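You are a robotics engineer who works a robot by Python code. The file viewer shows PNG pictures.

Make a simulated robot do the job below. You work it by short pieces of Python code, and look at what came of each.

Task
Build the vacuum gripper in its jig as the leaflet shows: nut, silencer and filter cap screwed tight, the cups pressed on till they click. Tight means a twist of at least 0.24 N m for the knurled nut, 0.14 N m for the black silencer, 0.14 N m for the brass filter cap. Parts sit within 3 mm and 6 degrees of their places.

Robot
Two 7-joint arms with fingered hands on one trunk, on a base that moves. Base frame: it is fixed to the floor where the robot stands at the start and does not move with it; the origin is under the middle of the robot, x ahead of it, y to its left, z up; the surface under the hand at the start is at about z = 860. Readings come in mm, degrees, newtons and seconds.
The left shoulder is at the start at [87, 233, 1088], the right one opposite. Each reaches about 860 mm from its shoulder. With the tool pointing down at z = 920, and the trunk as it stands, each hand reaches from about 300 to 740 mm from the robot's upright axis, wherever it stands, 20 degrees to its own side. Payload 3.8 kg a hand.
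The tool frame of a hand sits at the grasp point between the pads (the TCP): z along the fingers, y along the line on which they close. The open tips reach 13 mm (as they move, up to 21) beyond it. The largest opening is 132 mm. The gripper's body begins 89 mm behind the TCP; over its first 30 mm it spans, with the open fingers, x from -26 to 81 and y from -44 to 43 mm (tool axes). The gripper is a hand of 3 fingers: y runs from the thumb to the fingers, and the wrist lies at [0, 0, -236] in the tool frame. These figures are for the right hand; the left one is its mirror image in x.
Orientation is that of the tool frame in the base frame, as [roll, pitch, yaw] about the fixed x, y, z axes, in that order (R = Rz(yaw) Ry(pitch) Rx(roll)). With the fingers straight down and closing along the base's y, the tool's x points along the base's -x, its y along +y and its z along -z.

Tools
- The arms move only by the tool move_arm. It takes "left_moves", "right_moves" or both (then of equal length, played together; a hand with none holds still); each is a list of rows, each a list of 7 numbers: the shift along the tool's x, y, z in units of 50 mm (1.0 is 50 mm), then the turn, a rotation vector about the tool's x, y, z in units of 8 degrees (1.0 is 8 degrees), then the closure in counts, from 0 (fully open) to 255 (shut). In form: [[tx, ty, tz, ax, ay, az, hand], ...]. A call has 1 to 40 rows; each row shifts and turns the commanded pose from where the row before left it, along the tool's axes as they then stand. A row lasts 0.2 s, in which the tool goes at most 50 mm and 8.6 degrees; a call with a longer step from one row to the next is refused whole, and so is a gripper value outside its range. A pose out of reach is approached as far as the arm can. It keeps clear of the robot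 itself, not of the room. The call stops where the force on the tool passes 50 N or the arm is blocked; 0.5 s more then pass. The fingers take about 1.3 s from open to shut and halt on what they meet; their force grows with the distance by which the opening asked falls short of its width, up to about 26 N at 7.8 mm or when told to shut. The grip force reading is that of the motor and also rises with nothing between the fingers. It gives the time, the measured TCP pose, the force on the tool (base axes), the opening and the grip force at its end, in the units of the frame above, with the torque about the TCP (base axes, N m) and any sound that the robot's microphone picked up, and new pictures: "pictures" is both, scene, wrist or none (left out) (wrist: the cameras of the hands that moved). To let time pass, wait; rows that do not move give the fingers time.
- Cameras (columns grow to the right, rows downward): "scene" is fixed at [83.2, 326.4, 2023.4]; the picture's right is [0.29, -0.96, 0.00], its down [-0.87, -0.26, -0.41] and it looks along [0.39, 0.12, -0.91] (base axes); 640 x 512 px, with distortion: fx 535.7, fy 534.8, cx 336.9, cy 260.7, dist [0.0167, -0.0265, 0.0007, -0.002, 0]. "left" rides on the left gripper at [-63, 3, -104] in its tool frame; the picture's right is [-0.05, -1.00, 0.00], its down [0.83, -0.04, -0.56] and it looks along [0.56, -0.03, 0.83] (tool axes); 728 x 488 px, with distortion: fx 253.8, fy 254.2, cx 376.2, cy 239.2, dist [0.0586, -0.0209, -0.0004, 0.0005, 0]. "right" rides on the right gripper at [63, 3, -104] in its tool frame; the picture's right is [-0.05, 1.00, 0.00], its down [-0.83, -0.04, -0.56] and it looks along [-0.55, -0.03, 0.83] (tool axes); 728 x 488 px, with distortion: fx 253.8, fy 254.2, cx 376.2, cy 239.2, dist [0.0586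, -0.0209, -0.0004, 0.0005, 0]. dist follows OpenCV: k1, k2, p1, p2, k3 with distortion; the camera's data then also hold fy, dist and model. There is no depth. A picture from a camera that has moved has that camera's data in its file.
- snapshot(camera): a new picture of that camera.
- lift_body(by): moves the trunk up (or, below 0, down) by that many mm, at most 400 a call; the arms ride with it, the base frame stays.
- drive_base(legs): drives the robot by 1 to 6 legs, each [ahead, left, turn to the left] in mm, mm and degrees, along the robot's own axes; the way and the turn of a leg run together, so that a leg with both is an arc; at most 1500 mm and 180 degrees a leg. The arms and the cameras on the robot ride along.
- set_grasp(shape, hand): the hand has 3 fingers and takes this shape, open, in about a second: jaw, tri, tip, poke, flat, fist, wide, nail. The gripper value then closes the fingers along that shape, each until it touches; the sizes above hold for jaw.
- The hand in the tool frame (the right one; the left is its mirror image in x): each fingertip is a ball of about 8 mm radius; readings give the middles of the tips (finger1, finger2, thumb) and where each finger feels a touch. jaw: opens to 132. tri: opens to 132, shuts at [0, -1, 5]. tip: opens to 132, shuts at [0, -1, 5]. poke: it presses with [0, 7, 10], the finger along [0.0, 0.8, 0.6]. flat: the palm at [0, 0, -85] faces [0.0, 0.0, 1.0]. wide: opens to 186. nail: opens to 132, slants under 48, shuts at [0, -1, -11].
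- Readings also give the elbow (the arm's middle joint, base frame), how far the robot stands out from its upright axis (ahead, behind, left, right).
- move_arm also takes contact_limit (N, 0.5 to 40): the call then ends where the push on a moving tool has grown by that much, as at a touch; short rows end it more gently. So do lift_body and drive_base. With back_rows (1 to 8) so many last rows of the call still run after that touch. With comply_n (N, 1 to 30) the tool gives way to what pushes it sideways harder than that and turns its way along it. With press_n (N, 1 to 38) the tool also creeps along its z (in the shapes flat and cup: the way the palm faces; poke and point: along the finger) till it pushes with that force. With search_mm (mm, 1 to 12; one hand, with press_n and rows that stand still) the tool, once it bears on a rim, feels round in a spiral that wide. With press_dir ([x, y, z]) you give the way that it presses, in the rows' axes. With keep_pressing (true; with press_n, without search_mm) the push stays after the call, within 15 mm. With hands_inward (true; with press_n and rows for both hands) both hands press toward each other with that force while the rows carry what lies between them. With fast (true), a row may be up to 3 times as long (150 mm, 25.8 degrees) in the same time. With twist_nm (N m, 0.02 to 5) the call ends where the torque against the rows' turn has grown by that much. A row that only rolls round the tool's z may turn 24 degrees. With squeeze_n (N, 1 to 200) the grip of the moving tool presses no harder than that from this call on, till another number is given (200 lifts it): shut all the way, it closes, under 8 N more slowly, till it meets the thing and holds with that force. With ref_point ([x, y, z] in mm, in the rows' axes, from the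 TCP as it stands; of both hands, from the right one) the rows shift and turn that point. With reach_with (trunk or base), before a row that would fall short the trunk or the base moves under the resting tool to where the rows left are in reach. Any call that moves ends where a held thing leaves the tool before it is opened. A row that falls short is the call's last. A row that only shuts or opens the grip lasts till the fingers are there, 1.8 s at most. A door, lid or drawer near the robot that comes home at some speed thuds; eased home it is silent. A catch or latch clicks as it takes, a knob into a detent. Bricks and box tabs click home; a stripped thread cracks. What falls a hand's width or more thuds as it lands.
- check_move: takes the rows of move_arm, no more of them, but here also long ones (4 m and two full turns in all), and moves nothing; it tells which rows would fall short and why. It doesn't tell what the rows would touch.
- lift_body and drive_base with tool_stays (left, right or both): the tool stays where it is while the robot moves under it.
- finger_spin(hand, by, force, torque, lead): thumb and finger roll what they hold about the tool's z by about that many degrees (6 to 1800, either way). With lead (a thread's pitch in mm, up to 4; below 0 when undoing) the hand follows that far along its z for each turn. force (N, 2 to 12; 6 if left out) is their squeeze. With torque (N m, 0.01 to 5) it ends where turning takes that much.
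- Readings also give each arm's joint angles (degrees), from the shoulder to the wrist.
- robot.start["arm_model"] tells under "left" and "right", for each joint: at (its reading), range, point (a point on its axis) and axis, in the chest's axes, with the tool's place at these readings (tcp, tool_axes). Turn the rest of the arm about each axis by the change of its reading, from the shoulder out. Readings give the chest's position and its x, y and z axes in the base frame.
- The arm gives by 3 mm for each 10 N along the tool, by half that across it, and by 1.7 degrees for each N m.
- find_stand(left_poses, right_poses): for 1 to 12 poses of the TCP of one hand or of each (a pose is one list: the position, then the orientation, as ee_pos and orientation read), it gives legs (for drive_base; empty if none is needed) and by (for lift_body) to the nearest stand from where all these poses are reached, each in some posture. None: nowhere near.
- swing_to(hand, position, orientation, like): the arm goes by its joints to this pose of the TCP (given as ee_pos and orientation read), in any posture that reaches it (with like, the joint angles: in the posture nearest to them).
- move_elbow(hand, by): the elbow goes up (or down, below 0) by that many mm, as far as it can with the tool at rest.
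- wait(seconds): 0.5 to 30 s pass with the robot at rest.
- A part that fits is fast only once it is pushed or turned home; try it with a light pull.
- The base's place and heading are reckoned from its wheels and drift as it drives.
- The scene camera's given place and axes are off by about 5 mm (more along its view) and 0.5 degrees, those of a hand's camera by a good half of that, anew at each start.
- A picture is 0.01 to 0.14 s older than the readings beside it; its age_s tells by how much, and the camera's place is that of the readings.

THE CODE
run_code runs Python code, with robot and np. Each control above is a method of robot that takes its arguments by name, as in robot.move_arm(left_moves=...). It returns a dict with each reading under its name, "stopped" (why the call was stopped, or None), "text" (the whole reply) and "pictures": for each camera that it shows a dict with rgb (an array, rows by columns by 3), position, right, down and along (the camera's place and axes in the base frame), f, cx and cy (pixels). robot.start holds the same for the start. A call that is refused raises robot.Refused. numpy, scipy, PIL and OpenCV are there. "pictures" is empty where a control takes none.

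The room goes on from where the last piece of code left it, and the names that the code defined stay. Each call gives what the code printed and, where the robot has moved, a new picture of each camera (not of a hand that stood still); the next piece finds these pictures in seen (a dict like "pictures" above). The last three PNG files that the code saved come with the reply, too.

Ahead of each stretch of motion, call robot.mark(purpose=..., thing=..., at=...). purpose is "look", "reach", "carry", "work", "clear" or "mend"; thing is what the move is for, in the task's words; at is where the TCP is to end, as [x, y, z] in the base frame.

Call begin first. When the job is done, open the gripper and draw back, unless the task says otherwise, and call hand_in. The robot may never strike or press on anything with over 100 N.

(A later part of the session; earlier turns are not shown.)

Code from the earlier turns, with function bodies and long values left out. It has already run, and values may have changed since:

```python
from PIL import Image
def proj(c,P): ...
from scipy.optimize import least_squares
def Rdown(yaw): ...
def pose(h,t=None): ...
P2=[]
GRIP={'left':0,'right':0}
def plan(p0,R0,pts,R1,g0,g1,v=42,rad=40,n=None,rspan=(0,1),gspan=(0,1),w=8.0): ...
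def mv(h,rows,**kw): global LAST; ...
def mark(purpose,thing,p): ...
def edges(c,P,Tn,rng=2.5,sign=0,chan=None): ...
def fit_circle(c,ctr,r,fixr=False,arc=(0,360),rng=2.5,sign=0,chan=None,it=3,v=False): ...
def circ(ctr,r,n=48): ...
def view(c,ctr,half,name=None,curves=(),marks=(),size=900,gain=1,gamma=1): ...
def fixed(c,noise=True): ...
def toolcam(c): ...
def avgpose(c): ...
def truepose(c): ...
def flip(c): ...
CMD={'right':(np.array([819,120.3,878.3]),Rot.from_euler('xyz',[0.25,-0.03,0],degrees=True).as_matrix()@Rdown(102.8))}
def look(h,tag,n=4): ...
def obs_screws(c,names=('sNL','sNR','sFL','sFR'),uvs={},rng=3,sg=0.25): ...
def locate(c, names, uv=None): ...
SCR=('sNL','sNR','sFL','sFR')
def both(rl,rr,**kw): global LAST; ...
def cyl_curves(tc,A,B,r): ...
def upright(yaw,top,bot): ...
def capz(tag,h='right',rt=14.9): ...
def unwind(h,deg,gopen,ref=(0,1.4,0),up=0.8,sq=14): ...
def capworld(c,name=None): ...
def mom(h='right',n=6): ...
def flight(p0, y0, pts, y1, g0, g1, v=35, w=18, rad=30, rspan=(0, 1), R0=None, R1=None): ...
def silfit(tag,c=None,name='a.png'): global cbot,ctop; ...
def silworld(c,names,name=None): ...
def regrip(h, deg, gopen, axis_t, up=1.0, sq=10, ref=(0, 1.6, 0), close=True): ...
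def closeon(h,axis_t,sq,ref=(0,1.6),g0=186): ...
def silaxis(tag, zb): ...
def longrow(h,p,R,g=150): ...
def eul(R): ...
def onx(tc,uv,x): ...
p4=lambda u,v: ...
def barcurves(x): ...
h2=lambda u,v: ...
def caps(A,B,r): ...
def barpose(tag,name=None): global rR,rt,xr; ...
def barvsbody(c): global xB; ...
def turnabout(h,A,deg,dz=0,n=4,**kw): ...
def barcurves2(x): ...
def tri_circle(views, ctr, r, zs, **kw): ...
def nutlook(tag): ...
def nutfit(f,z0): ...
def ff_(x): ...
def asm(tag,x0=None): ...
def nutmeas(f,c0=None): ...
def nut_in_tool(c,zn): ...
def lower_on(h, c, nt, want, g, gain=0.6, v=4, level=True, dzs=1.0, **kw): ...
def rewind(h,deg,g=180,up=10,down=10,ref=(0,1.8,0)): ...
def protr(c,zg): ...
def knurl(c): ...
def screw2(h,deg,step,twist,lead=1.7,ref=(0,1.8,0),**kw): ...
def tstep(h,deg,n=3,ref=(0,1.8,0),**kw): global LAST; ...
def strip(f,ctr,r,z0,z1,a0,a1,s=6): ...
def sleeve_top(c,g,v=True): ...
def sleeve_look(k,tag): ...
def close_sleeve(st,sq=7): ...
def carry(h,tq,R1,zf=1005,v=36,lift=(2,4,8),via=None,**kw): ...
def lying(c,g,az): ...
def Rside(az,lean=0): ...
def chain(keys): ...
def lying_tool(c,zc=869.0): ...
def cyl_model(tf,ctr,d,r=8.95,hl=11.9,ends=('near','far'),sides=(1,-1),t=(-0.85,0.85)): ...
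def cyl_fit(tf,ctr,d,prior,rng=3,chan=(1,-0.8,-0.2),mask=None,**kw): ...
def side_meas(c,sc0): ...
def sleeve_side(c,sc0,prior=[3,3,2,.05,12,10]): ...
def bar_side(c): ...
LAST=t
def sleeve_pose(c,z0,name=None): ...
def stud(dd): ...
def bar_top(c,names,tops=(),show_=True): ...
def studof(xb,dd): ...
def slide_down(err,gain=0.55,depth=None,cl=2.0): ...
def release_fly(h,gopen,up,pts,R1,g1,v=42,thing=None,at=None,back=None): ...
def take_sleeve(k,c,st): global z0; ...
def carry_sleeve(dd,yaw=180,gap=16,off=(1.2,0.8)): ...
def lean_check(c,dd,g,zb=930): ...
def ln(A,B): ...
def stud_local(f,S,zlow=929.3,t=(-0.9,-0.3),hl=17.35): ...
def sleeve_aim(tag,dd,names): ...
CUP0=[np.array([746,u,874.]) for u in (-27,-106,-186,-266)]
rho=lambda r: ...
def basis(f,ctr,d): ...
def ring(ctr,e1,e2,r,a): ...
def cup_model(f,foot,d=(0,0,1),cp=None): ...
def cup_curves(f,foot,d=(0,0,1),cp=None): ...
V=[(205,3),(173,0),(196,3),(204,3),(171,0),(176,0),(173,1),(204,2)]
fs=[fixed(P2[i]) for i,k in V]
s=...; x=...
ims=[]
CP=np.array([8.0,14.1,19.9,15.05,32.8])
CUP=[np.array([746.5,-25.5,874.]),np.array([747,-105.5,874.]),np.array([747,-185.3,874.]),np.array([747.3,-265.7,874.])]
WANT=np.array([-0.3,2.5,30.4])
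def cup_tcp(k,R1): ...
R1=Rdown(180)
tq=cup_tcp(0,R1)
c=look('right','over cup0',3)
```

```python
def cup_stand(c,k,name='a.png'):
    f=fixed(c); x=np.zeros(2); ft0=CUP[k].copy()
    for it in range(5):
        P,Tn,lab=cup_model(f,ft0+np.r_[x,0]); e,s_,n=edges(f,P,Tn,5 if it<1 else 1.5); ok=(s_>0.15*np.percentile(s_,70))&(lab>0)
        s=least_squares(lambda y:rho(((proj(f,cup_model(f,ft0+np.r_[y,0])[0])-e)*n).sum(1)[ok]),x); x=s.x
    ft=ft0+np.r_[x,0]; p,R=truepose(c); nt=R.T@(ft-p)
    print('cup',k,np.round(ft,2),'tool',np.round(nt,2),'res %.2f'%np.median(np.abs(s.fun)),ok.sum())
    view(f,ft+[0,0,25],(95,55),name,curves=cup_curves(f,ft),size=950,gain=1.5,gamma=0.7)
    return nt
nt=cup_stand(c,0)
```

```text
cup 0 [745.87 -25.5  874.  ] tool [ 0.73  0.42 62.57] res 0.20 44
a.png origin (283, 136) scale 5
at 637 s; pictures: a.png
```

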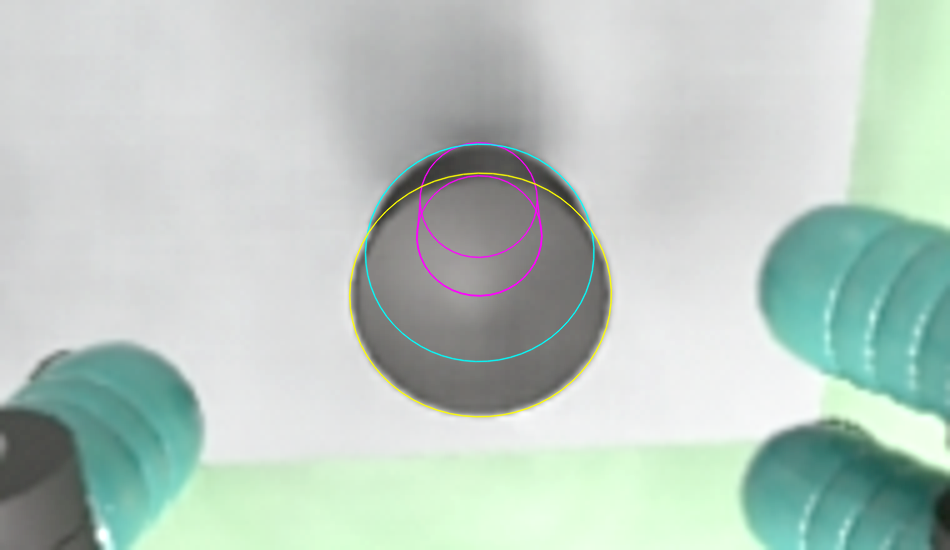

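```python
t=lower_on('right',c,nt,WANT,172,gain=0.7,v=8,dzs=0.98,contact_limit=3)
c=look('right','at cup0',3); nt=cup_stand(c,0)
```

```text
right p [744.78 -28.95 905.9 ] yaw 180.1 tilt [-0.1  0.1] F [ 0.98 -0.   -0.9 ] M [ 0.01  0.03 -0.01] w 43.4 gf 0.0 stop: None
   > right joints allow a turn about the tool's z of: [210.0, -130.0]
   tips [[11.6, 29.7, 4.9], [-12.1, 30.0, 5.4], [0.2, -30.5, 4.0]] q [78.1, 57.1, -62.6, 87.4, 84.5, -89.5, -34.5]
asked [ -0.47  -1.42 -31.53]
look at cup0 [745.76 -28.53 906.52] 180.07 [-0.19  0.09] vs cmd [-0.01 -1.14  1.48] [0.09 0.19 0.04]
cup 0 [746.47 -26.07 874.  ] tool [-0.81  2.41 32.53] res 0.19 45
a.png origin (288, 161) scale 5
at 639 s; pictures: scene, right, a.png
```

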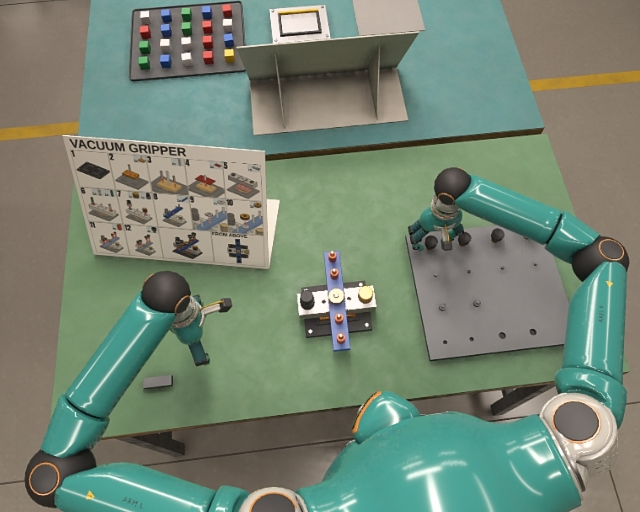

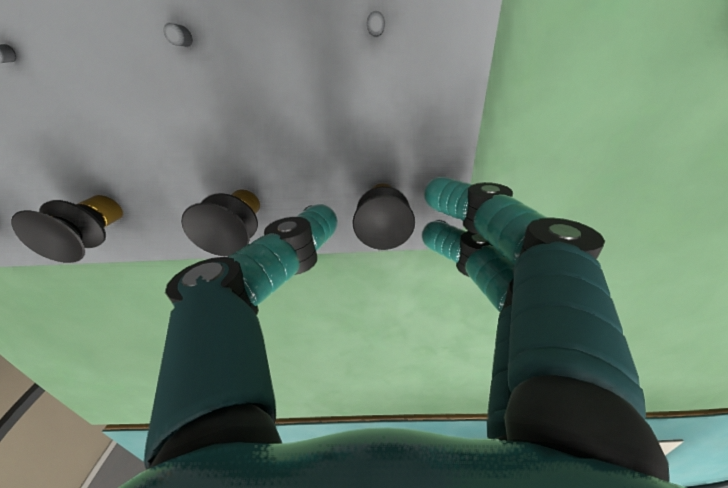

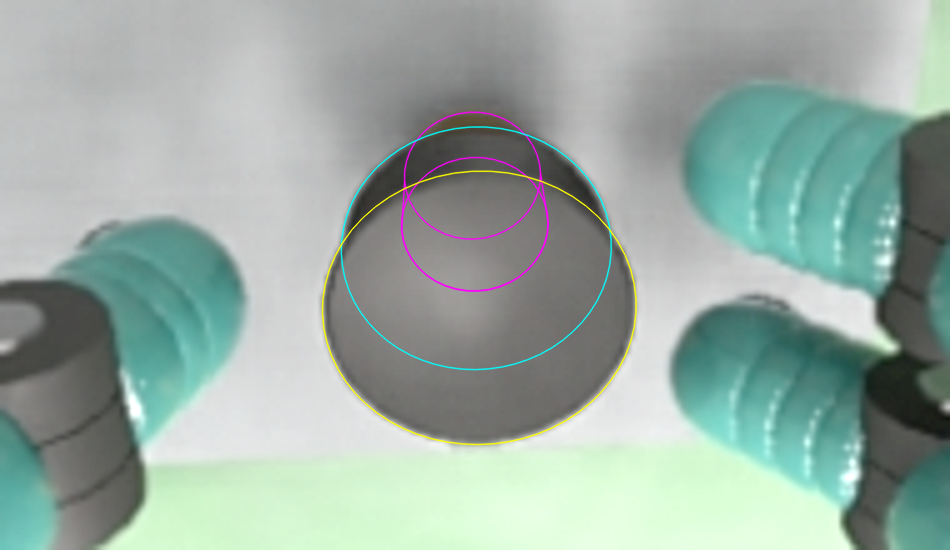

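```python
rows=[[0,0,1.0/50,0,0,0,180],[0,0,0.4/50,0,0,0,188],[0,0,0,0,0,0,255],[0,0,0,0,0,0,255]]
t=mv('right',rows,squeeze_n=5); CMD['right']=(CMD['right'][0]+[0,0,-1.4],CMD['right'][1])
c=look('right','cup0 gripped',3)
def cup_pose(c,z0=None,name='a.png',x0=None):
    # cup in the (flipped) tool frame: lip centre xyz and lean
    tf=flip(toolcam(c)); x=np.array([0.3,-2.5,2.5,0,0]) if x0 is None else np.array(x0,float)
    def geo(x):
        d=np.array([np.radians(x[3]),np.radians(x[4]),1.]); d/=np.linalg.norm(d); return x[:3]-d*CP[4],d
    def mod(x):
        foot,d=geo(x); e1,e2,d=basis(tf,foot,d)
        Ps,Ts=ring(foot,e1,e2,CP[0],np.linspace(-32,32,9))
        Pd,Td=ring(foot+d*CP[2],e1,e2,CP[1],np.linspace(-65,65,21))
        Pl,Tl=ring(foot+d*CP[4],e1,e2,CP[3],np.linspace(-180,180,60,endpoint=False))
        return np.vstack([Ps,Pd,Pl]),np.vstack([Ts,Td,Tl]),np.r_[[0]*9,[1]*21,[2]*60]
    for it in range(6):
        P,Tn,lab=mod(x); e,s_,n=edges(tf,P,Tn,4 if it<1 else (2 if it<3 else 1.2)); 
        e0,s0,n0=edges(tf,P[:9],Tn[:9],1.5); e[:9]=e0; s_[:9]=s0
        ok=s_>0.12*np.percentile(s_,70)
        if it<2: ok&=lab==2
        pr=lambda y:np.r_[y[3:]/6*.3,[] if z0 is None else [(y[2]-z0)/0.3*.3]]
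        s=least_squares(lambda y:np.r_[rho(((proj(tf,mod(y)[0])-e)*n).sum(1)[ok]),pr(y)],x); x=s.x
    foot,d=geo(x); F_=np.array([1,-1,-1.]); r=np.abs(s.fun[:ok.sum()])
    print(c['tag'],'lip',np.round(x[:3]*F_,2),'foot',np.round(foot*F_,2),'lean',np.round(x[3:]*[1,-1],1),'res',[round(float(np.median(r[lab[ok]==k])),2) if (lab[ok]==k).any() else None for k in range(3)],[(lab[ok]==k).sum() for k in range(3)])
    I=view(tf,x[:3]-d*8,(62,50),name,curves=cup_curves(tf,foot,d),size=950,gain=1.7,gamma=0.7)
    return x[:3]*F_,foot*F_,x
lip,foot,xc=cup_pose(c)
p,R=truepose(c); print(p+R@lip,p+R@foot)
view(flip(toolcam(c)),xc[:3]-[0,0,8],(62,50),'b.png',size=950,gain=1.7,gamma=0.7);
```

```text
right p [745.82 -28.1  905.7 ] yaw 180.1 tilt [-0.2  0.2] F [0.26 0.32 0.6 ] M [-0.01 -0.01 -0.02] w 22.3 gf 5.5 stop: None
   > right_touch: [[8.2, 13.6, 5.2], [-7.5, 14.6, 5.2], [-0.2, -12.5, 4.0]]
   > right joints allow a turn about the tool's z of: [210.0, -130.0]
   tips [[12.0, 20.1, 5.4], [-11.9, 19.5, 5.2], [0.0, -18.8, 4.2]] q [78.0, 57.0, -62.6, 87.4, 84.4, -89.4, -34.5]
look cup0 gripped [746.1  -27.96 904.94] 180.11 [-0.22  0.12] vs cmd [ 0.33 -0.57  1.3 ] [0.12 0.22 0.08]
cup0 gripped lip [-0.88  2.21 -0.96] foot [-0.85  2.43 31.84] lean [-0.1 -0.4] res [0.13, 0.14, 0.08] [np.int64(9), np.int64(16), np.int64(46)]
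a.png origin (321, 167) scale 8
[746.98 -25.75 905.9 ] [746.82 -25.47 873.1 ]
b.png origin (321, 167) scale 8
at 641 s; pictures: scene, right, a.png, b.png
```

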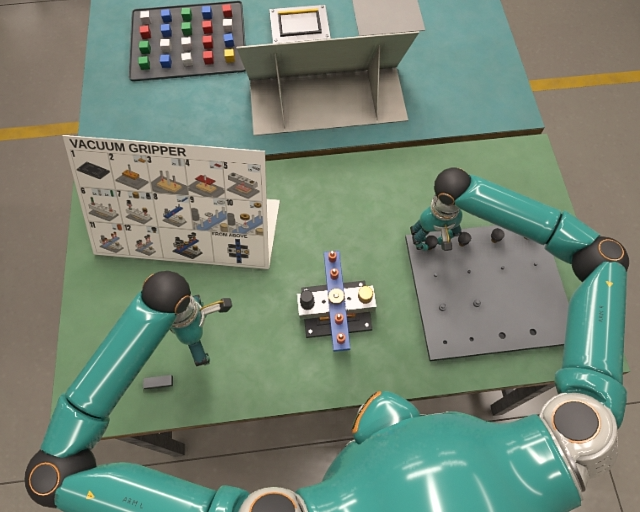

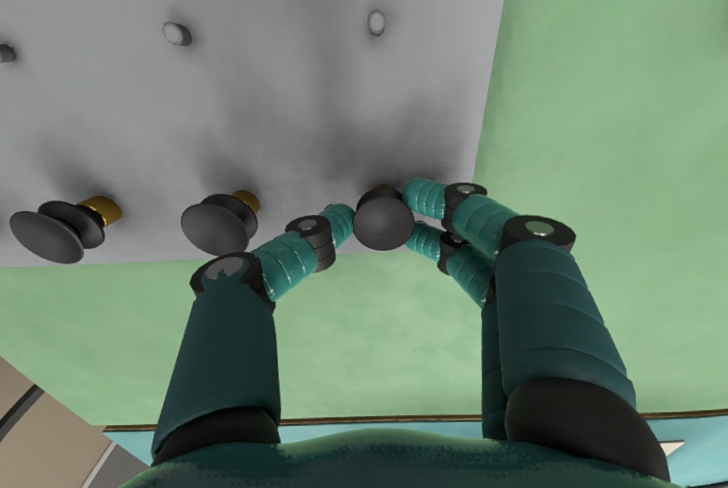

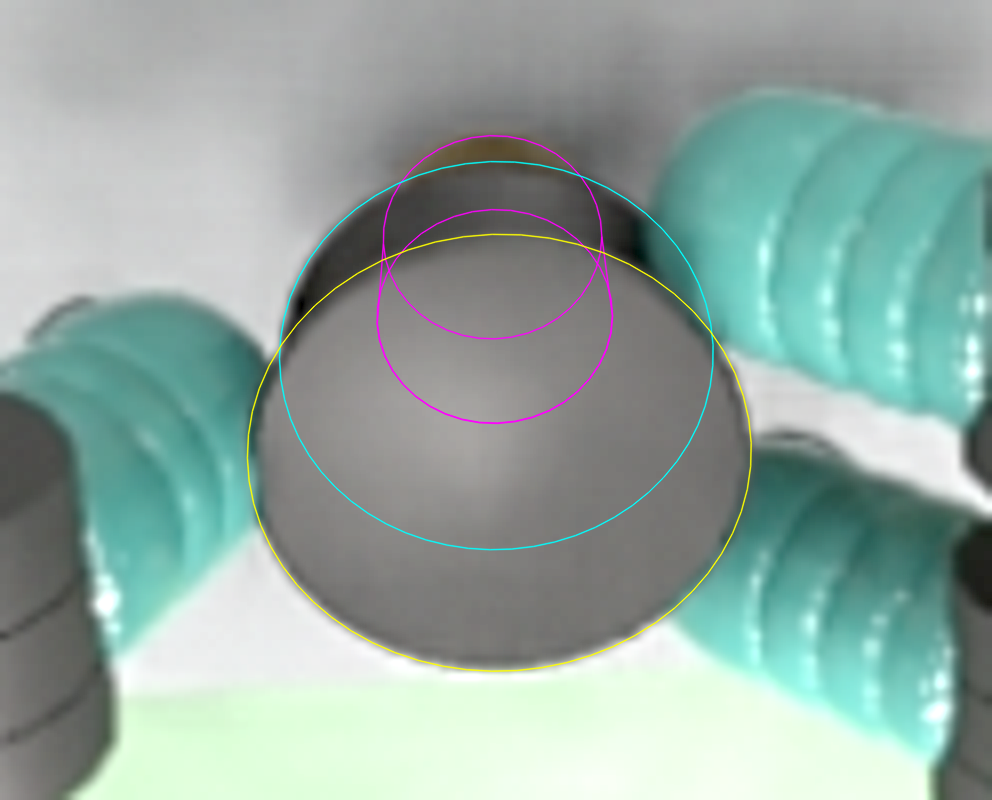

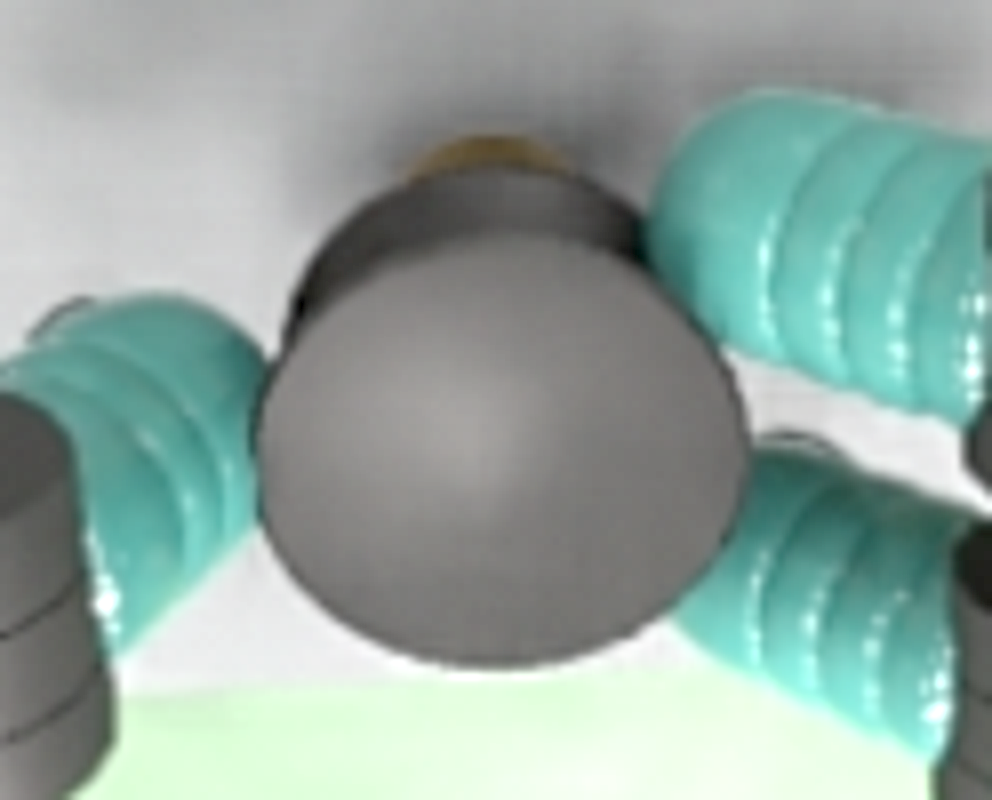

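```python
rows=[[0,0,0,0,0,0,198],[0,0,1.8/50,0,0,0,198],[0,0,1.5/50,0,0,0,198],[0,0,0,0,0,0,255],[0,0,0,0,0,0,255]]
t=mv('right',rows,squeeze_n=4); CMD['right']=(CMD['right'][0]+[0,0,-3.3],CMD['right'][1])
c=look('right','cup0 gripped 2',3)
lip,foot,xc=cup_pose(c,x0=[-0.8,-2.2,4.5,0,0])
p,R=truepose(c); print(p+R@lip,p+R@foot)
print(pose('left'),LAST['left_joint_angles'] if 'left_joint_angles' in LAST else [k for k in LAST])
```

```text
right p [746.04 -26.88 900.8 ] yaw 180.1 tilt [-0.2  0.2] F [0.3  0.42 0.2 ] M [ 0.02 -0.05  0.03] w 21.9 gf 3.7 stop: None
   > right_touch: [[8.0, 12.9, 5.7], [-8.5, 12.0, 5.2], [0.6, -12.5, 4.0]]
   > right joints allow a turn about the tool's z of: [210.0, -130.0]
   tips [[12.0, 20.1, 5.4], [-11.9, 19.5, 5.2], [-0.3, -20.4, 4.0]] q [77.6, 56.8, -62.8, 87.2, 84.1, -89.0, -34.5]
look cup0 gripped 2 [745.84 -27.46 900.65] 180.06 [-0.21  0.17] vs cmd [ 0.06 -0.07  0.31] [0.17 0.21 0.03]
cup0 gripped 2 lip [-1.81  1.6  -4.89] foot [-0.99  1.07 27.9 ] lean [-1.4  0.9] res [0.25, 0.36, 0.11] [np.int64(9), np.int64(16), np.int64(52)]
a.png origin (319, 172) scale 8
[747.67 -25.87 905.54] [746.73 -26.3  872.75]
(array([ 542.21,  490.  , 1009.3 ]), array([[-0.17,  0.99, -0.  ],
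       [ 0.99,  0.17,  0.  ],
       [ 0.  , -0.  , -1.  ]])) ['stopped', 'text', 'clock', 'left_ee_pos', 'left_orientation', 'left_ft_force', 'left_mean force', 'left_moment', 'left_gripper_width', 'left_grip_force', 'left_shape', 'left_fingertips', 'left_joint angles', 'left_elbow', 'right_ee_pos', 'right_orientation', 'right_ft_force', 'right_mean force', 'right_moment', 'right_gripper_width', 'right_grip_force', 'right_shape', 'right_fingertips', 'right_touch', 'right_joint angles', 'right_elbow', "right joints allow a turn about the tool's z of", 'trunk travel left (down, up)', 'robot x, y, heading', 'stands out', 'chest position', 'chest axes', 'pictures']
at 644 s; pictures: scene, right, a.png
```

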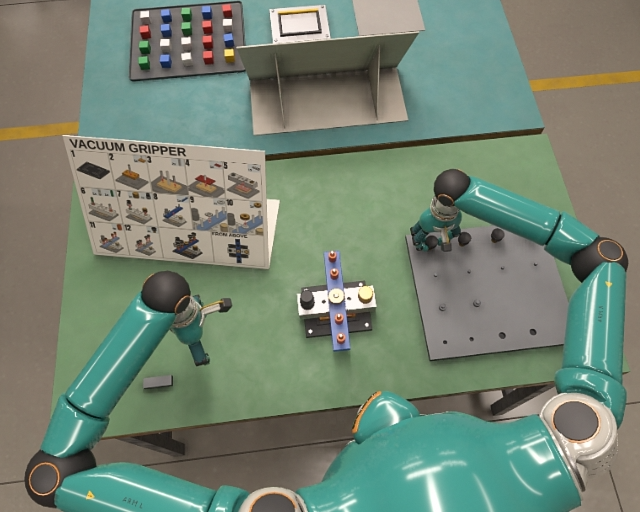

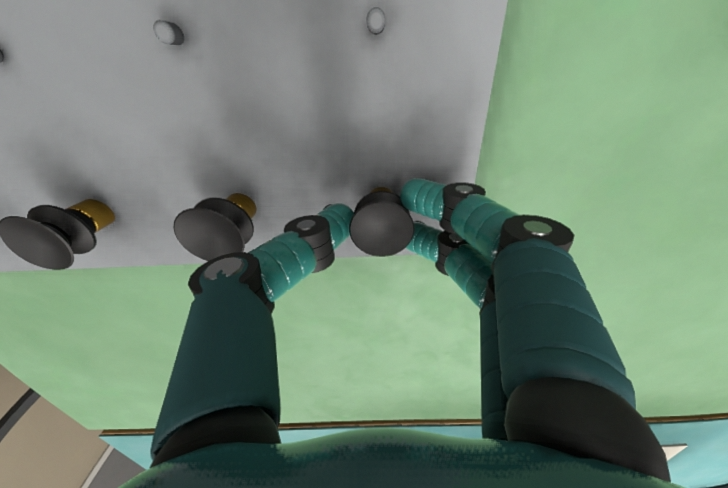

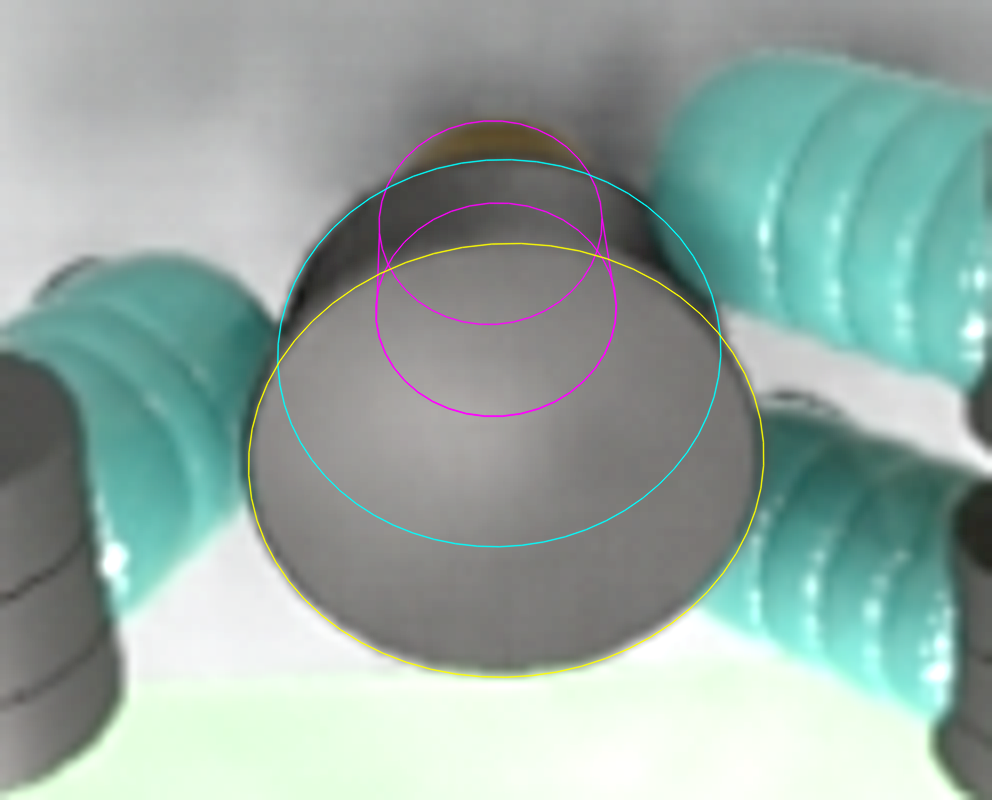

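```python
def cup_pose(c,z0,name='a.png',x0=None,free=False):
    # cup in the (flipped) tool frame; z0 = lip height in the tool frame (known from the pick)
    tf=flip(toolcam(c)); x=np.r_[[-0.3,-1.8,-z0,0,0] if x0 is None else x0,0,0,0.]
    def geo(x):
        d=np.array([np.radians(x[3]),np.radians(x[4]),1.]); d/=np.linalg.norm(d); return x[:3]-d*CP[4],d
    def mod(x):
        foot,d=geo(x); e1,e2,d=basis(tf,foot,d)
        Ps,Ts=ring(foot,e1,e2,RAD[0]+x[5],np.linspace(-36,36,11))
        Pd,Td=ring(foot+d*CP[2],e1,e2,RAD[1]+x[6],np.linspace(-62,62,21))
        Pl,Tl=ring(foot+d*CP[4],e1,e2,RAD[2]+x[7],np.linspace(-180,180,60,endpoint=False))
        return np.vstack([Ps,Pd,Pl]),np.vstack([Ts,Td,Tl]),np.r_[[0]*11,[1]*21,[2]*60]
    tipc=np.array([[12,-19.8,-5],[0,19.8,-4]])
    for it in range(7):
        P,Tn,lab=mod(x); e,s_,n=edges(tf,P,Tn,4 if it<1 else (2 if it<3 else 1.2)); 
        e0,s0,n0=edges(tf,P[:11],Tn[:11],2 if it<4 else 1.2); e[:11]=e0; s_[:11]=s0
        ok=s_>0.12*np.percentile(s_,70); uv=proj(tf,P)
        for q,r_ in zip(tipc,(8.5,9.5)): ok&=(lab!=1)|(np.linalg.norm(uv-proj(tf,q),axis=1)>r_*254/np.linalg.norm(q-tf['position']))
        if it<2: ok&=lab==2
        pr=lambda y:np.r_[y[3:5]/(0.3 if free else 6)*.3,(y[2]+z0)/(0.05 if free else 0.4)*.3,y[5:]/(1 if free else np.array([.03,.03,.1]))*.3]
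        s=least_squares(lambda y:np.r_[rho(((proj(tf,mod(y)[0])-e)*n).sum(1)[ok]),pr(y)],x); x=s.x
    foot,d=geo(x); F_=np.array([1,-1,-1.]); r=np.abs(s.fun[:ok.sum()])
    print(c['tag'],'lip',np.round(x[:3]*F_,2),'foot',np.round(foot*F_,2),'lean',np.round(x[3:5]*[1,-1],1),'rad',np.round(RAD+x[5:],2),'res',[round(float(np.median(r[lab[ok]==k])),2) if (lab[ok]==k).any() else None for k in range(3)],[int((lab[ok]==k).sum()) for k in range(3)])
    if name: view(tf,x[:3]-d*8,(62,50),name,curves=cup_curves(tf,foot,d,cp=np.array([RAD[0],RAD[1],CP[2],RAD[2],CP[4]])),size=950,gain=1.7,gamma=0.7)
    return x[:3]*F_,foot*F_,x[:5]
RAD=np.array([8.0,14.0,14.9])
for cc in P2[-4:]:
    p,R=truepose(cc); zz=p[2]-906.8
    if zz<5:
        cup_pose(cc,zz,None,free=True); cup_pose(cc,zz)
print(LAST['left_fingertips'],LAST['left_joint angles'])
```

```text
at cup0 lip [-0.62  2.46 -0.28] foot [-0.67  2.47 32.52] lean [ 0.1 -0. ] rad [ 7.77 13.96 15.01] res [0.11, 0.11, 0.09] [10, 13, 47]
at cup0 lip [-0.56  2.46 -0.34] foot [-0.9   2.53 32.46] lean [ 0.6 -0.1] rad [ 8.   14.   14.97] res [0.11, 0.09, 0.09] [10, 13, 48]
a.png origin (321, 166) scale 8
cup0 gripped lip [-0.33  2.2  -1.86] foot [-0.32  2.32 30.94] lean [-0.  -0.2] rad [ 7.85 13.86 14.92] res [0.1, 0.1, 0.1] [10, 15, 48]
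cup0 gripped lip [-0.48  2.19 -1.61] foot [-0.56  2.48 31.19] lean [ 0.1 -0.5] rad [ 8.   13.98 14.95] res [0.08, 0.13, 0.11] [9, 15, 46]
a.png origin (321, 167) scale 8
cup0 gripped 2 lip [-1.09  1.27 -6.15] foot [-1.02  1.43 26.65] lean [-0.1 -0.3] rad [ 8.44 14.02 14.61] res [0.13, 0.33, 0.19] [11, 16, 50]
cup0 gripped 2 lip [-1.02  1.63 -6.1 ] foot [-0.48  1.27 26.7 ] lean [-0.9  0.6] rad [ 7.99 14.02 14.83] res [0.26, 0.43, 0.12] [11, 18, 51]
a.png origin (319, 172) scale 8
[[-12.3, 44.8, 4.5], [12.0, 45.0, 5.3], [0.0, -46.6, 4.0]] [65.0, 78.1, -37.4, 113.9, 94.3, -102.8, 50.8]
at 644 s; pictures: a.png
```

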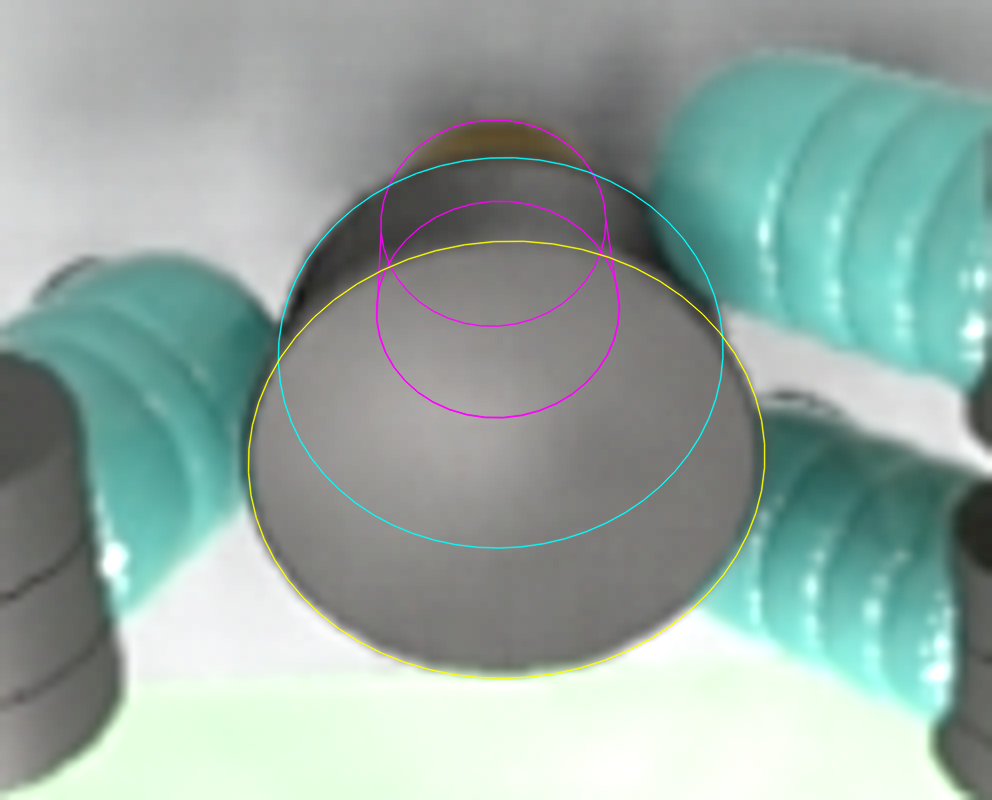

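```python
zl=-6.15
def cup_rows(dd,yaw=180,gap=30,off=(1.0,0.0),v=27):
    S=stud(dd); R1=Rdown(yaw); tq=S-R1@np.array([-0.5,1.6,0]); tq[2]=964+32.8+zl+gap; tq[:2]+=off
    mark('carry','cup',[tq[0],tq[1],953+32.8+zl]); p0,R0=CMD['right']
    pre=[[0,0,-x/50,0,0,0,255] for x in (2,5,9)]; pm=p0+R0@np.array([0,0,-16.])
    rows=pre+plan(pm,R0,[pm+[0,8,70],np.array([tq[0]*0.8+p0[0]*0.2,120,tq[2]+3]),tq],R1,255,255,v=v,rad=55)
    return rows,tq,R1
rr,tq,R1=cup_rows(53)
RL=Rdown(100); FT=np.array([-12.2,45,4.8])
tl=stud(-96)-RL@FT; tl[2]=964+13.5+13
pl,Rl=CMD['left']
rl=plan(pl,Rl,[np.array([tl[0]+12,300,1007.]),tl],RL,110,110,n=len(rr))
print(len(rr),tq,tl)
t=both(rl,rr)
if t and not t['stopped']: CMD['right']=(tq,R1); CMD['left']=(tl,RL)
c=look('right','cup0 over',3); cl=look('left','left over stud',3)
```

```text
16 [ 675.69  210.39 1020.65] [479.79 219.31 990.5 ]
left p [478.78 220.3  989.8 ] yaw 99.9 tilt [-0.05  0.3 ] F [0.01 0.76 0.1 ] M [ 0.    0.   -0.01] w 74.3 gf 0.0 stop: None
   > right_touch: [[7.9, 12.6, 4.8], [-7.8, 14.4, 5.6], [-0.8, -12.9, 4.2]]
   > left joints allow a turn about the tool's z of: [270.0, -70.0]
   > right joints allow a turn about the tool's z of: [180.0, -160.0]
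   tips [[-12.3, 44.8, 4.5], [12.0, 45.0, 5.3], [0.0, -46.6, 4.0]] q [90.8, 43.7, -60.9, 128.5, 94.8, -98.5, 103.9]
right p [ 674.9   208.79 1021.6 ] yaw 180.1 tilt [-0.3  0.1] F [ 0.25 -0.66 -0.3 ] M [ 0.    0.   -0.01] w 21.0 gf 3.6 stop: None
   > right_touch: [[7.9, 12.6, 4.8], [-7.8, 14.4, 5.6], [-0.8, -12.9, 4.2]]
   > left joints allow a turn about the tool's z of: [270.0, -70.0]
   > right joints allow a turn about the tool's z of: [180.0, -160.0]
   tips [[12.0, 20.1, 5.4], [-11.9, 19.2, 6.8], [-0.3, -20.4, 4.0]] q [100.2, 28.7, -63.3, 76.7, 90.2, -100.2, -11.4]
look cup0 over [ 675.22  208.54 1021.64] 180.00 [-0.28  0.05] vs cmd [-0.47 -1.85  0.99] [0.05 0.28 0.  ]
look left over stud [478.67 220.27 989.72] 99.91 [-0.02  0.24] vs cmd [-1.12  0.96 -0.78] [ 0.24  0.02 -0.09]
at 647 s; pictures: scene, right, left
```

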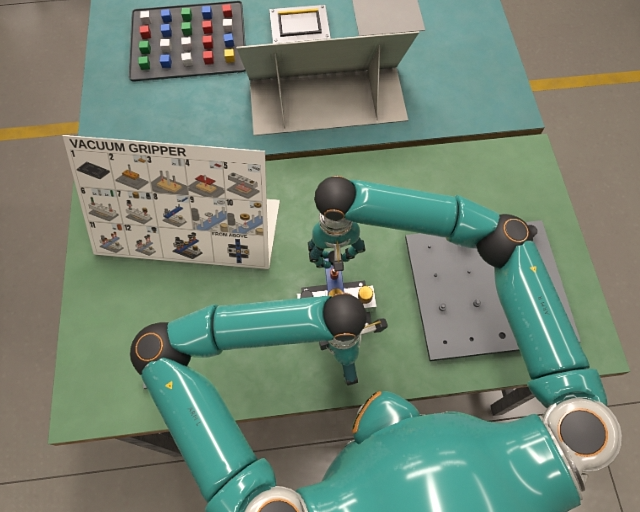

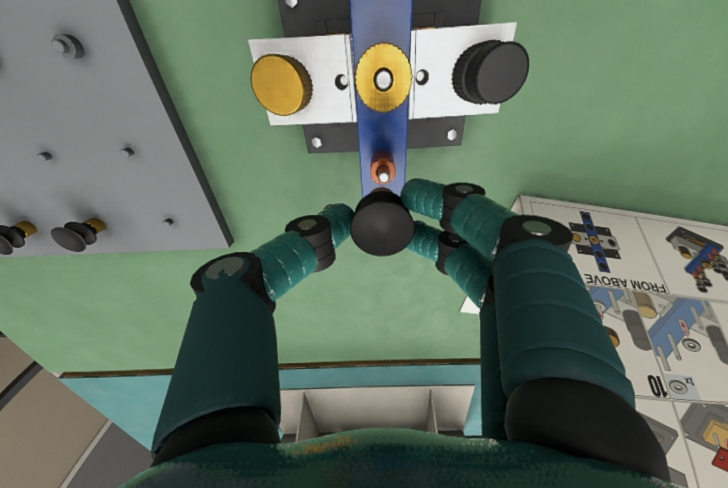

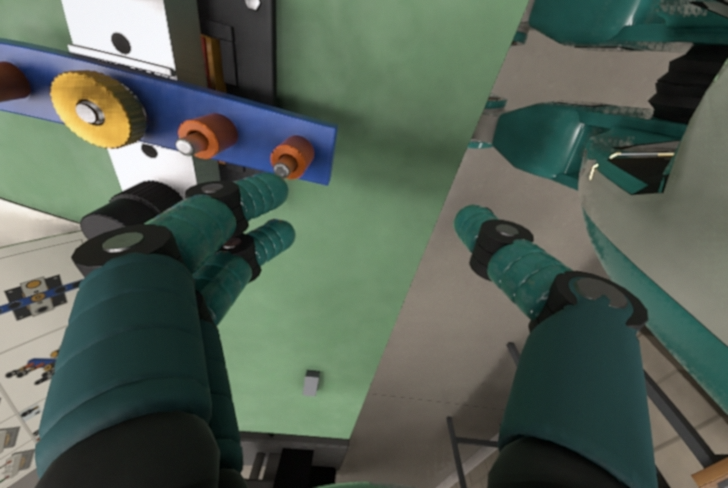

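```python
def stud_top(f,S,name=None):
    o=fit_circle(f,S,3.3,rng=2.5,it=4)
    # silhouette of the stud above the sleeve
    x=np.zeros(2)
    def mod(x): 
        C=np.array([S[0]+x[0],S[1]+x[1],958.5]); return cyl_model(f,C,[0,0,1],r=3.95,hl=4.9,ends=('near',),t=(-0.3,0.8))
    x=(o[0]-S)[:2] if o is not None else x
    for k in range(3):
        P,Tn=mod(x); e,s_,n=edges(f,P,Tn,1.2); ok=s_>0.1*np.percentile(s_,70)
        s=least_squares(lambda y:np.r_[rho(((proj(f,mod(y)[0])-e)*n).sum(1)[ok]),y/2*.3],x); x=s.x
    print('   stud circle',np.round(o[0],2),'r %.2f rms %.2f'%o[1:],'silhouette',np.round(S[:2]+x,2),'res %.2f'%np.median(np.abs(s.fun[:-2])),'model',np.round(S,2))
    if name: view(f,S-[0,0,5],24,name,curves=[circ(o[0],o[1]),cyl_curves(f,np.r_[S[:2]+x,953.2],np.r_[S[:2]+x,963.4],3.95)],size=770)
    return o[0],np.r_[S[:2]+x,964.]
lip,foot,xc=cup_pose(c,zl,name='b.png')
obs_screws(c,('sFL','sFR','sNR'),rng=3); locate(c,SCR); f=fixed(c); p,R=truepose(c)
S1,S2=stud_top(f,stud(53),'a.png'); print('foot',p+R@foot,'lean',np.degrees((R@(lip-foot))[:2]/32.8))
fl=fixed(cl); pl,Rl=truepose(cl); SL1,SL2=stud_top(fl,stud(-96),'c.png'); print('left finger',pl+Rl@FT)
```

```text
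cup0 over lip [-0.9   1.62 -6.18] foot [-0.58  1.8  26.61] lean [-0.6 -0.3] rad [ 7.99 14.03 14.65] res [0.1, 0.33, 0.11] [11, 16, 57]
b.png origin (320, 172) scale 8
cup0 over sFL [-0.47  0.51  0.  ] r 4.81 rms 0.16
cup0 over sFR [-0.21  0.52  0.  ] r 4.84 rms 0.09
sNR fail
n [ 0.23 -0.36  0.02 -0.02 -0.02 -0.04] res [-0.11  0.5  -0.1  -0.37]
   stud circle [673.84 211.96 964.  ] r 2.98 rms 0.12 silhouette [673.01 212.28] res 0.19 model [675.19 211.99 964.  ]
a.png origin (359, 153) scale 16
foot [675.95 209.91 995.06] lean [ 0.81 -0.34]
   stud circle [526.73 215.48 964.  ] r 3.44 rms 0.27 silhouette [526.54 215.26] res 0.20 model [526.22 215.11 964.  ]
c.png origin (261, 143) scale 16
left finger [525.09 216.02 984.88]
at 647 s; pictures: b.png, a.png, c.png
```

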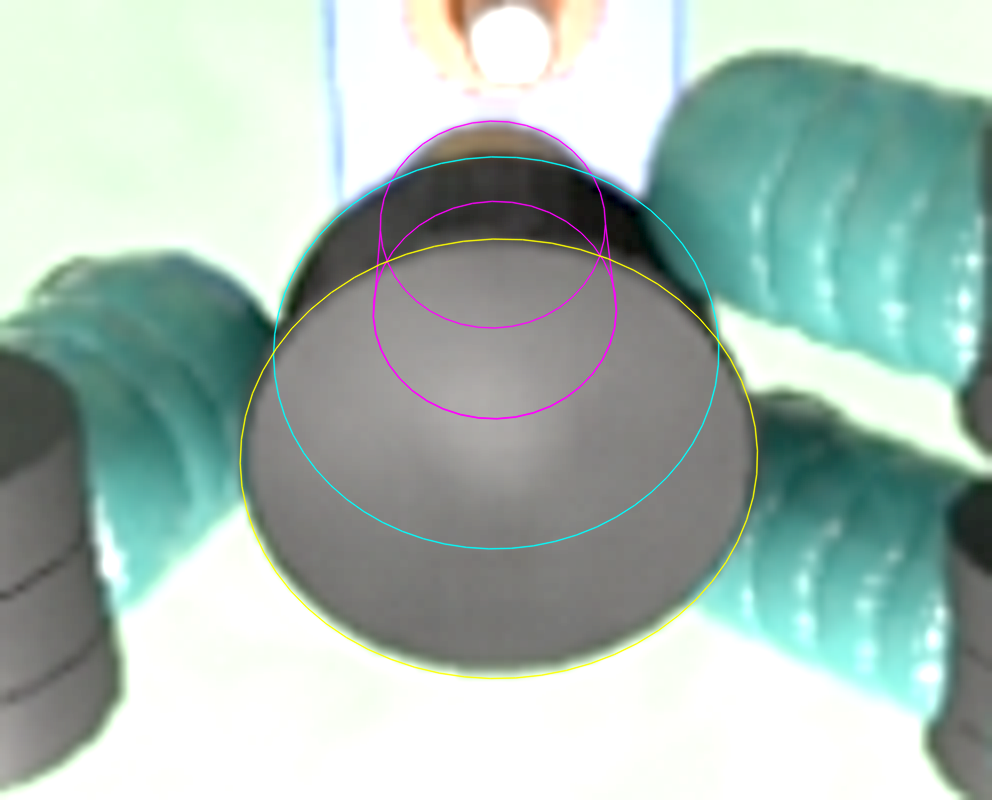

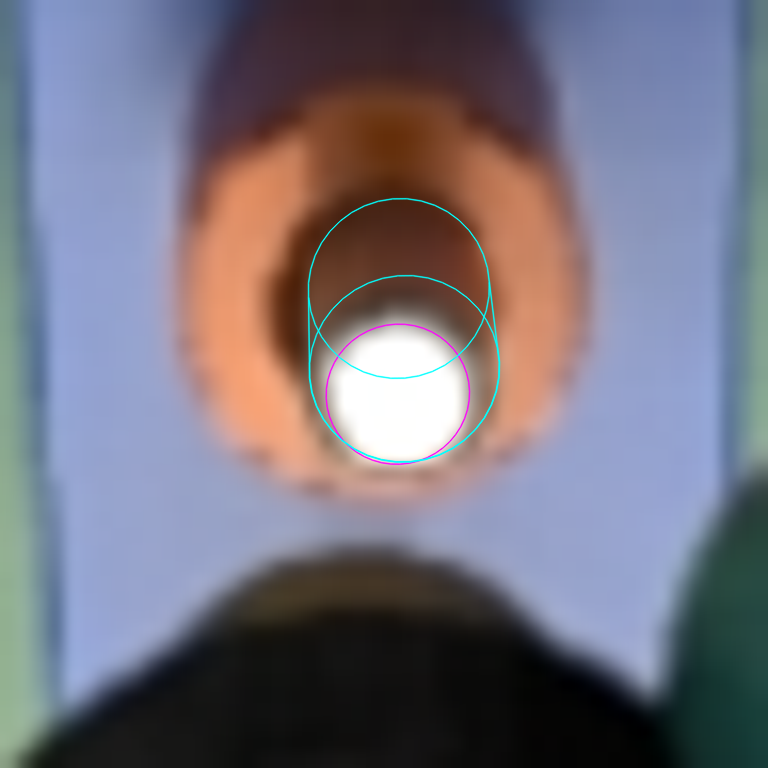

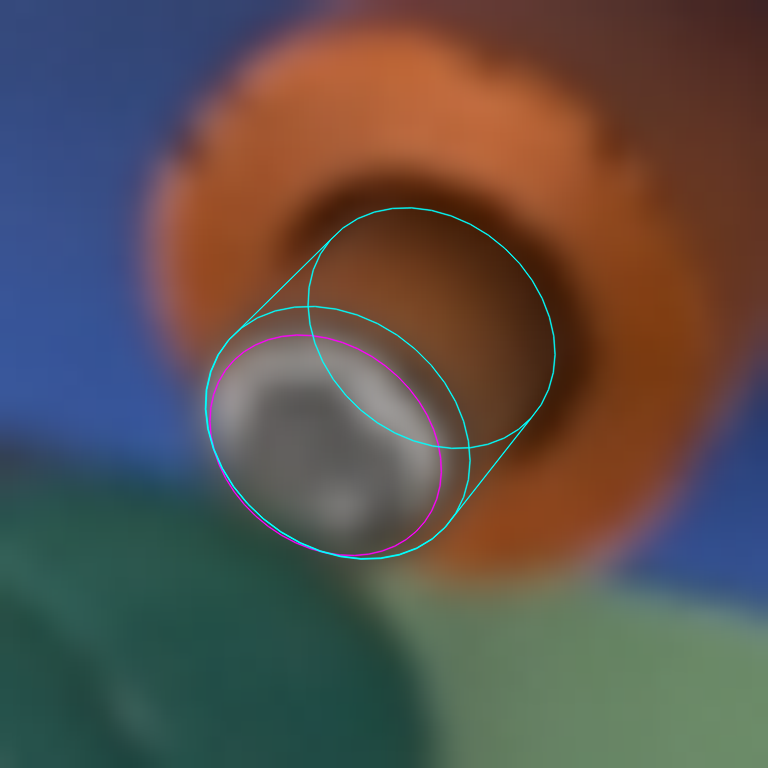

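```python
SX=np.array([673.7,212.0,964.])
def aim_rows(h,c,pt,target,v=6,keep=0.5):
    p,R=truepose(c); d=np.array(target)-(p+R@pt); pc,Rc=CMD[h]; pa,_=avgpose(c); d=d+keep*(pa-pc)
    return plan(pc,Rc,[pc+d],Rc,GRIP[h],GRIP[h],v=v),pc+d
rr,pr=aim_rows('right',c,foot,SX+[0,0,4.5],v=5.5)
rl,plc=aim_rows('left',cl,FT,[526.6,215.3,964+8+2.5],v=2.5)
rl+=[[0,0,0.35/50,0,0,0,110]]*12
mark('reach','bar (steady its near end)',plc-[0,0,2])
t=both(rl,rr,contact_limit=1.2); CMD['right']=(pr,CMD['right'][1]); CMD['left']=pose('left')
print(t['text'][:300]); print(t.get('left_touch'))
c=look('right','cup0 near',3); cl=look('left','left on stud',2)
def cup_aim(c,S,names=('sFL','sFR')):
    lip,foot,xc=cup_pose(c,zl,name=None)
    obs_screws(c,names,rng=3); locate(c,SCR); f=fixed(c); p,R=truepose(c); err=S-(p+R@foot)
    print('   err',np.round(err,2),'lean',np.round(np.degrees((R@(lip-foot))[:2]/32.8),1))
    view(f,S,(45,50),'a.png',curves=[cyl_curves(f,S-[0,0,10.8],S,4)]+cup_curves(f,p+R@foot,R@(lip-foot)),size=900,gain=1.2,gamma=0.8)
    return lip,foot,err
lip,foot,err=cup_aim(c,SX)
```

```text
left p [479.6  220.91 976.8 ] yaw 100.0 tilt [0.59 0.1 ] F [0.56 1.5  5.3 ] M [ 0.   -0.31  0.08] w 76.2 gf 0.1 stop: None
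   > left joints allow a turn about the tool's z of: [270.0, -70.0]
   > right joints allow a turn about the tool's z of: [180.0, -160.0]
   tips [[-11.6, 47.6, 4.6], [12.0, 45.0, 5.3], [0.0, -46.6, 4.0]] q [89.4, 43.8, -62.1, 129.3, 92.1, -97.7, 104.0]
right p [674.22 211.18 996.9 ] yaw 180.1 tilt [-0.2  0.3] F [-1.31  1.47  6.6 ] M [ 0.02 -0.03 -0.01] w 18.6 gf 3.7 stop: None
   > left joints allow a turn about the tool's z of: [270.0, -70.0]
   > right joints allow a turn about the tool's z of: [180.0, -160.0]
   tips [[11.7, 13.6, 4.1], [-12.3, 18.0, 5.2], [-0.1, -16.1, 3.2]] q [97.8, 28.3, -64.2, 77.7, 88.4, -98.2, -11.1]
clock: 651.5
left_ee_pos: [346.9, 398.1, 976.8]
left_orientation: [179.4, 0.0, 124.2]
left_ft_force: [-0.1, 1.6, 5.3]
left_moment: [0.13, -0.28, 0.08]
left_gripper_width: 76.2
left_grip_force: 0.1
left_shape: jaw
left_fingertips: [[-11.6, 47.6, 4.6], [12.0, 45.0, 5.3], [0.0, -46.6, 4.0]]
left_joint 
None
look cup0 near [674.25 210.92 997.08] 180.06 [-0.18  0.23] vs cmd [ 1.04 -0.64  2.5 ] [0.23 0.18 0.06]
look left on stud [479.13 221.03 977.06] 99.98 [0.53 0.1 ] vs cmd [-0.47  0.12  0.26] [-0.01  0.06 -0.02]
cup0 near lip [ 0.21  2.11 -6.28] foot [ 3.28  1.76 26.38] lean [-5.4  0.6] rad [ 8.   14.01 14.82] res [0.32, 0.29, 0.31] [9, 12, 42]
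cup0 near sFL [0.05 1.13 0.  ] r 4.78 rms 0.14
cup0 near sFR [0.21 1.14 0.  ] r 4.84 rms 0.10
n [-0.1  -0.81  0.   -0.06  0.01 -0.04] res [-0.19  0.25 -0.3  -0.28]
   err [ 2.93  0.2  -6.72] lean [5.6 0.4]
a.png origin (336, 144) scale 9
at 654 s; pictures: scene, right, left, a.png
```

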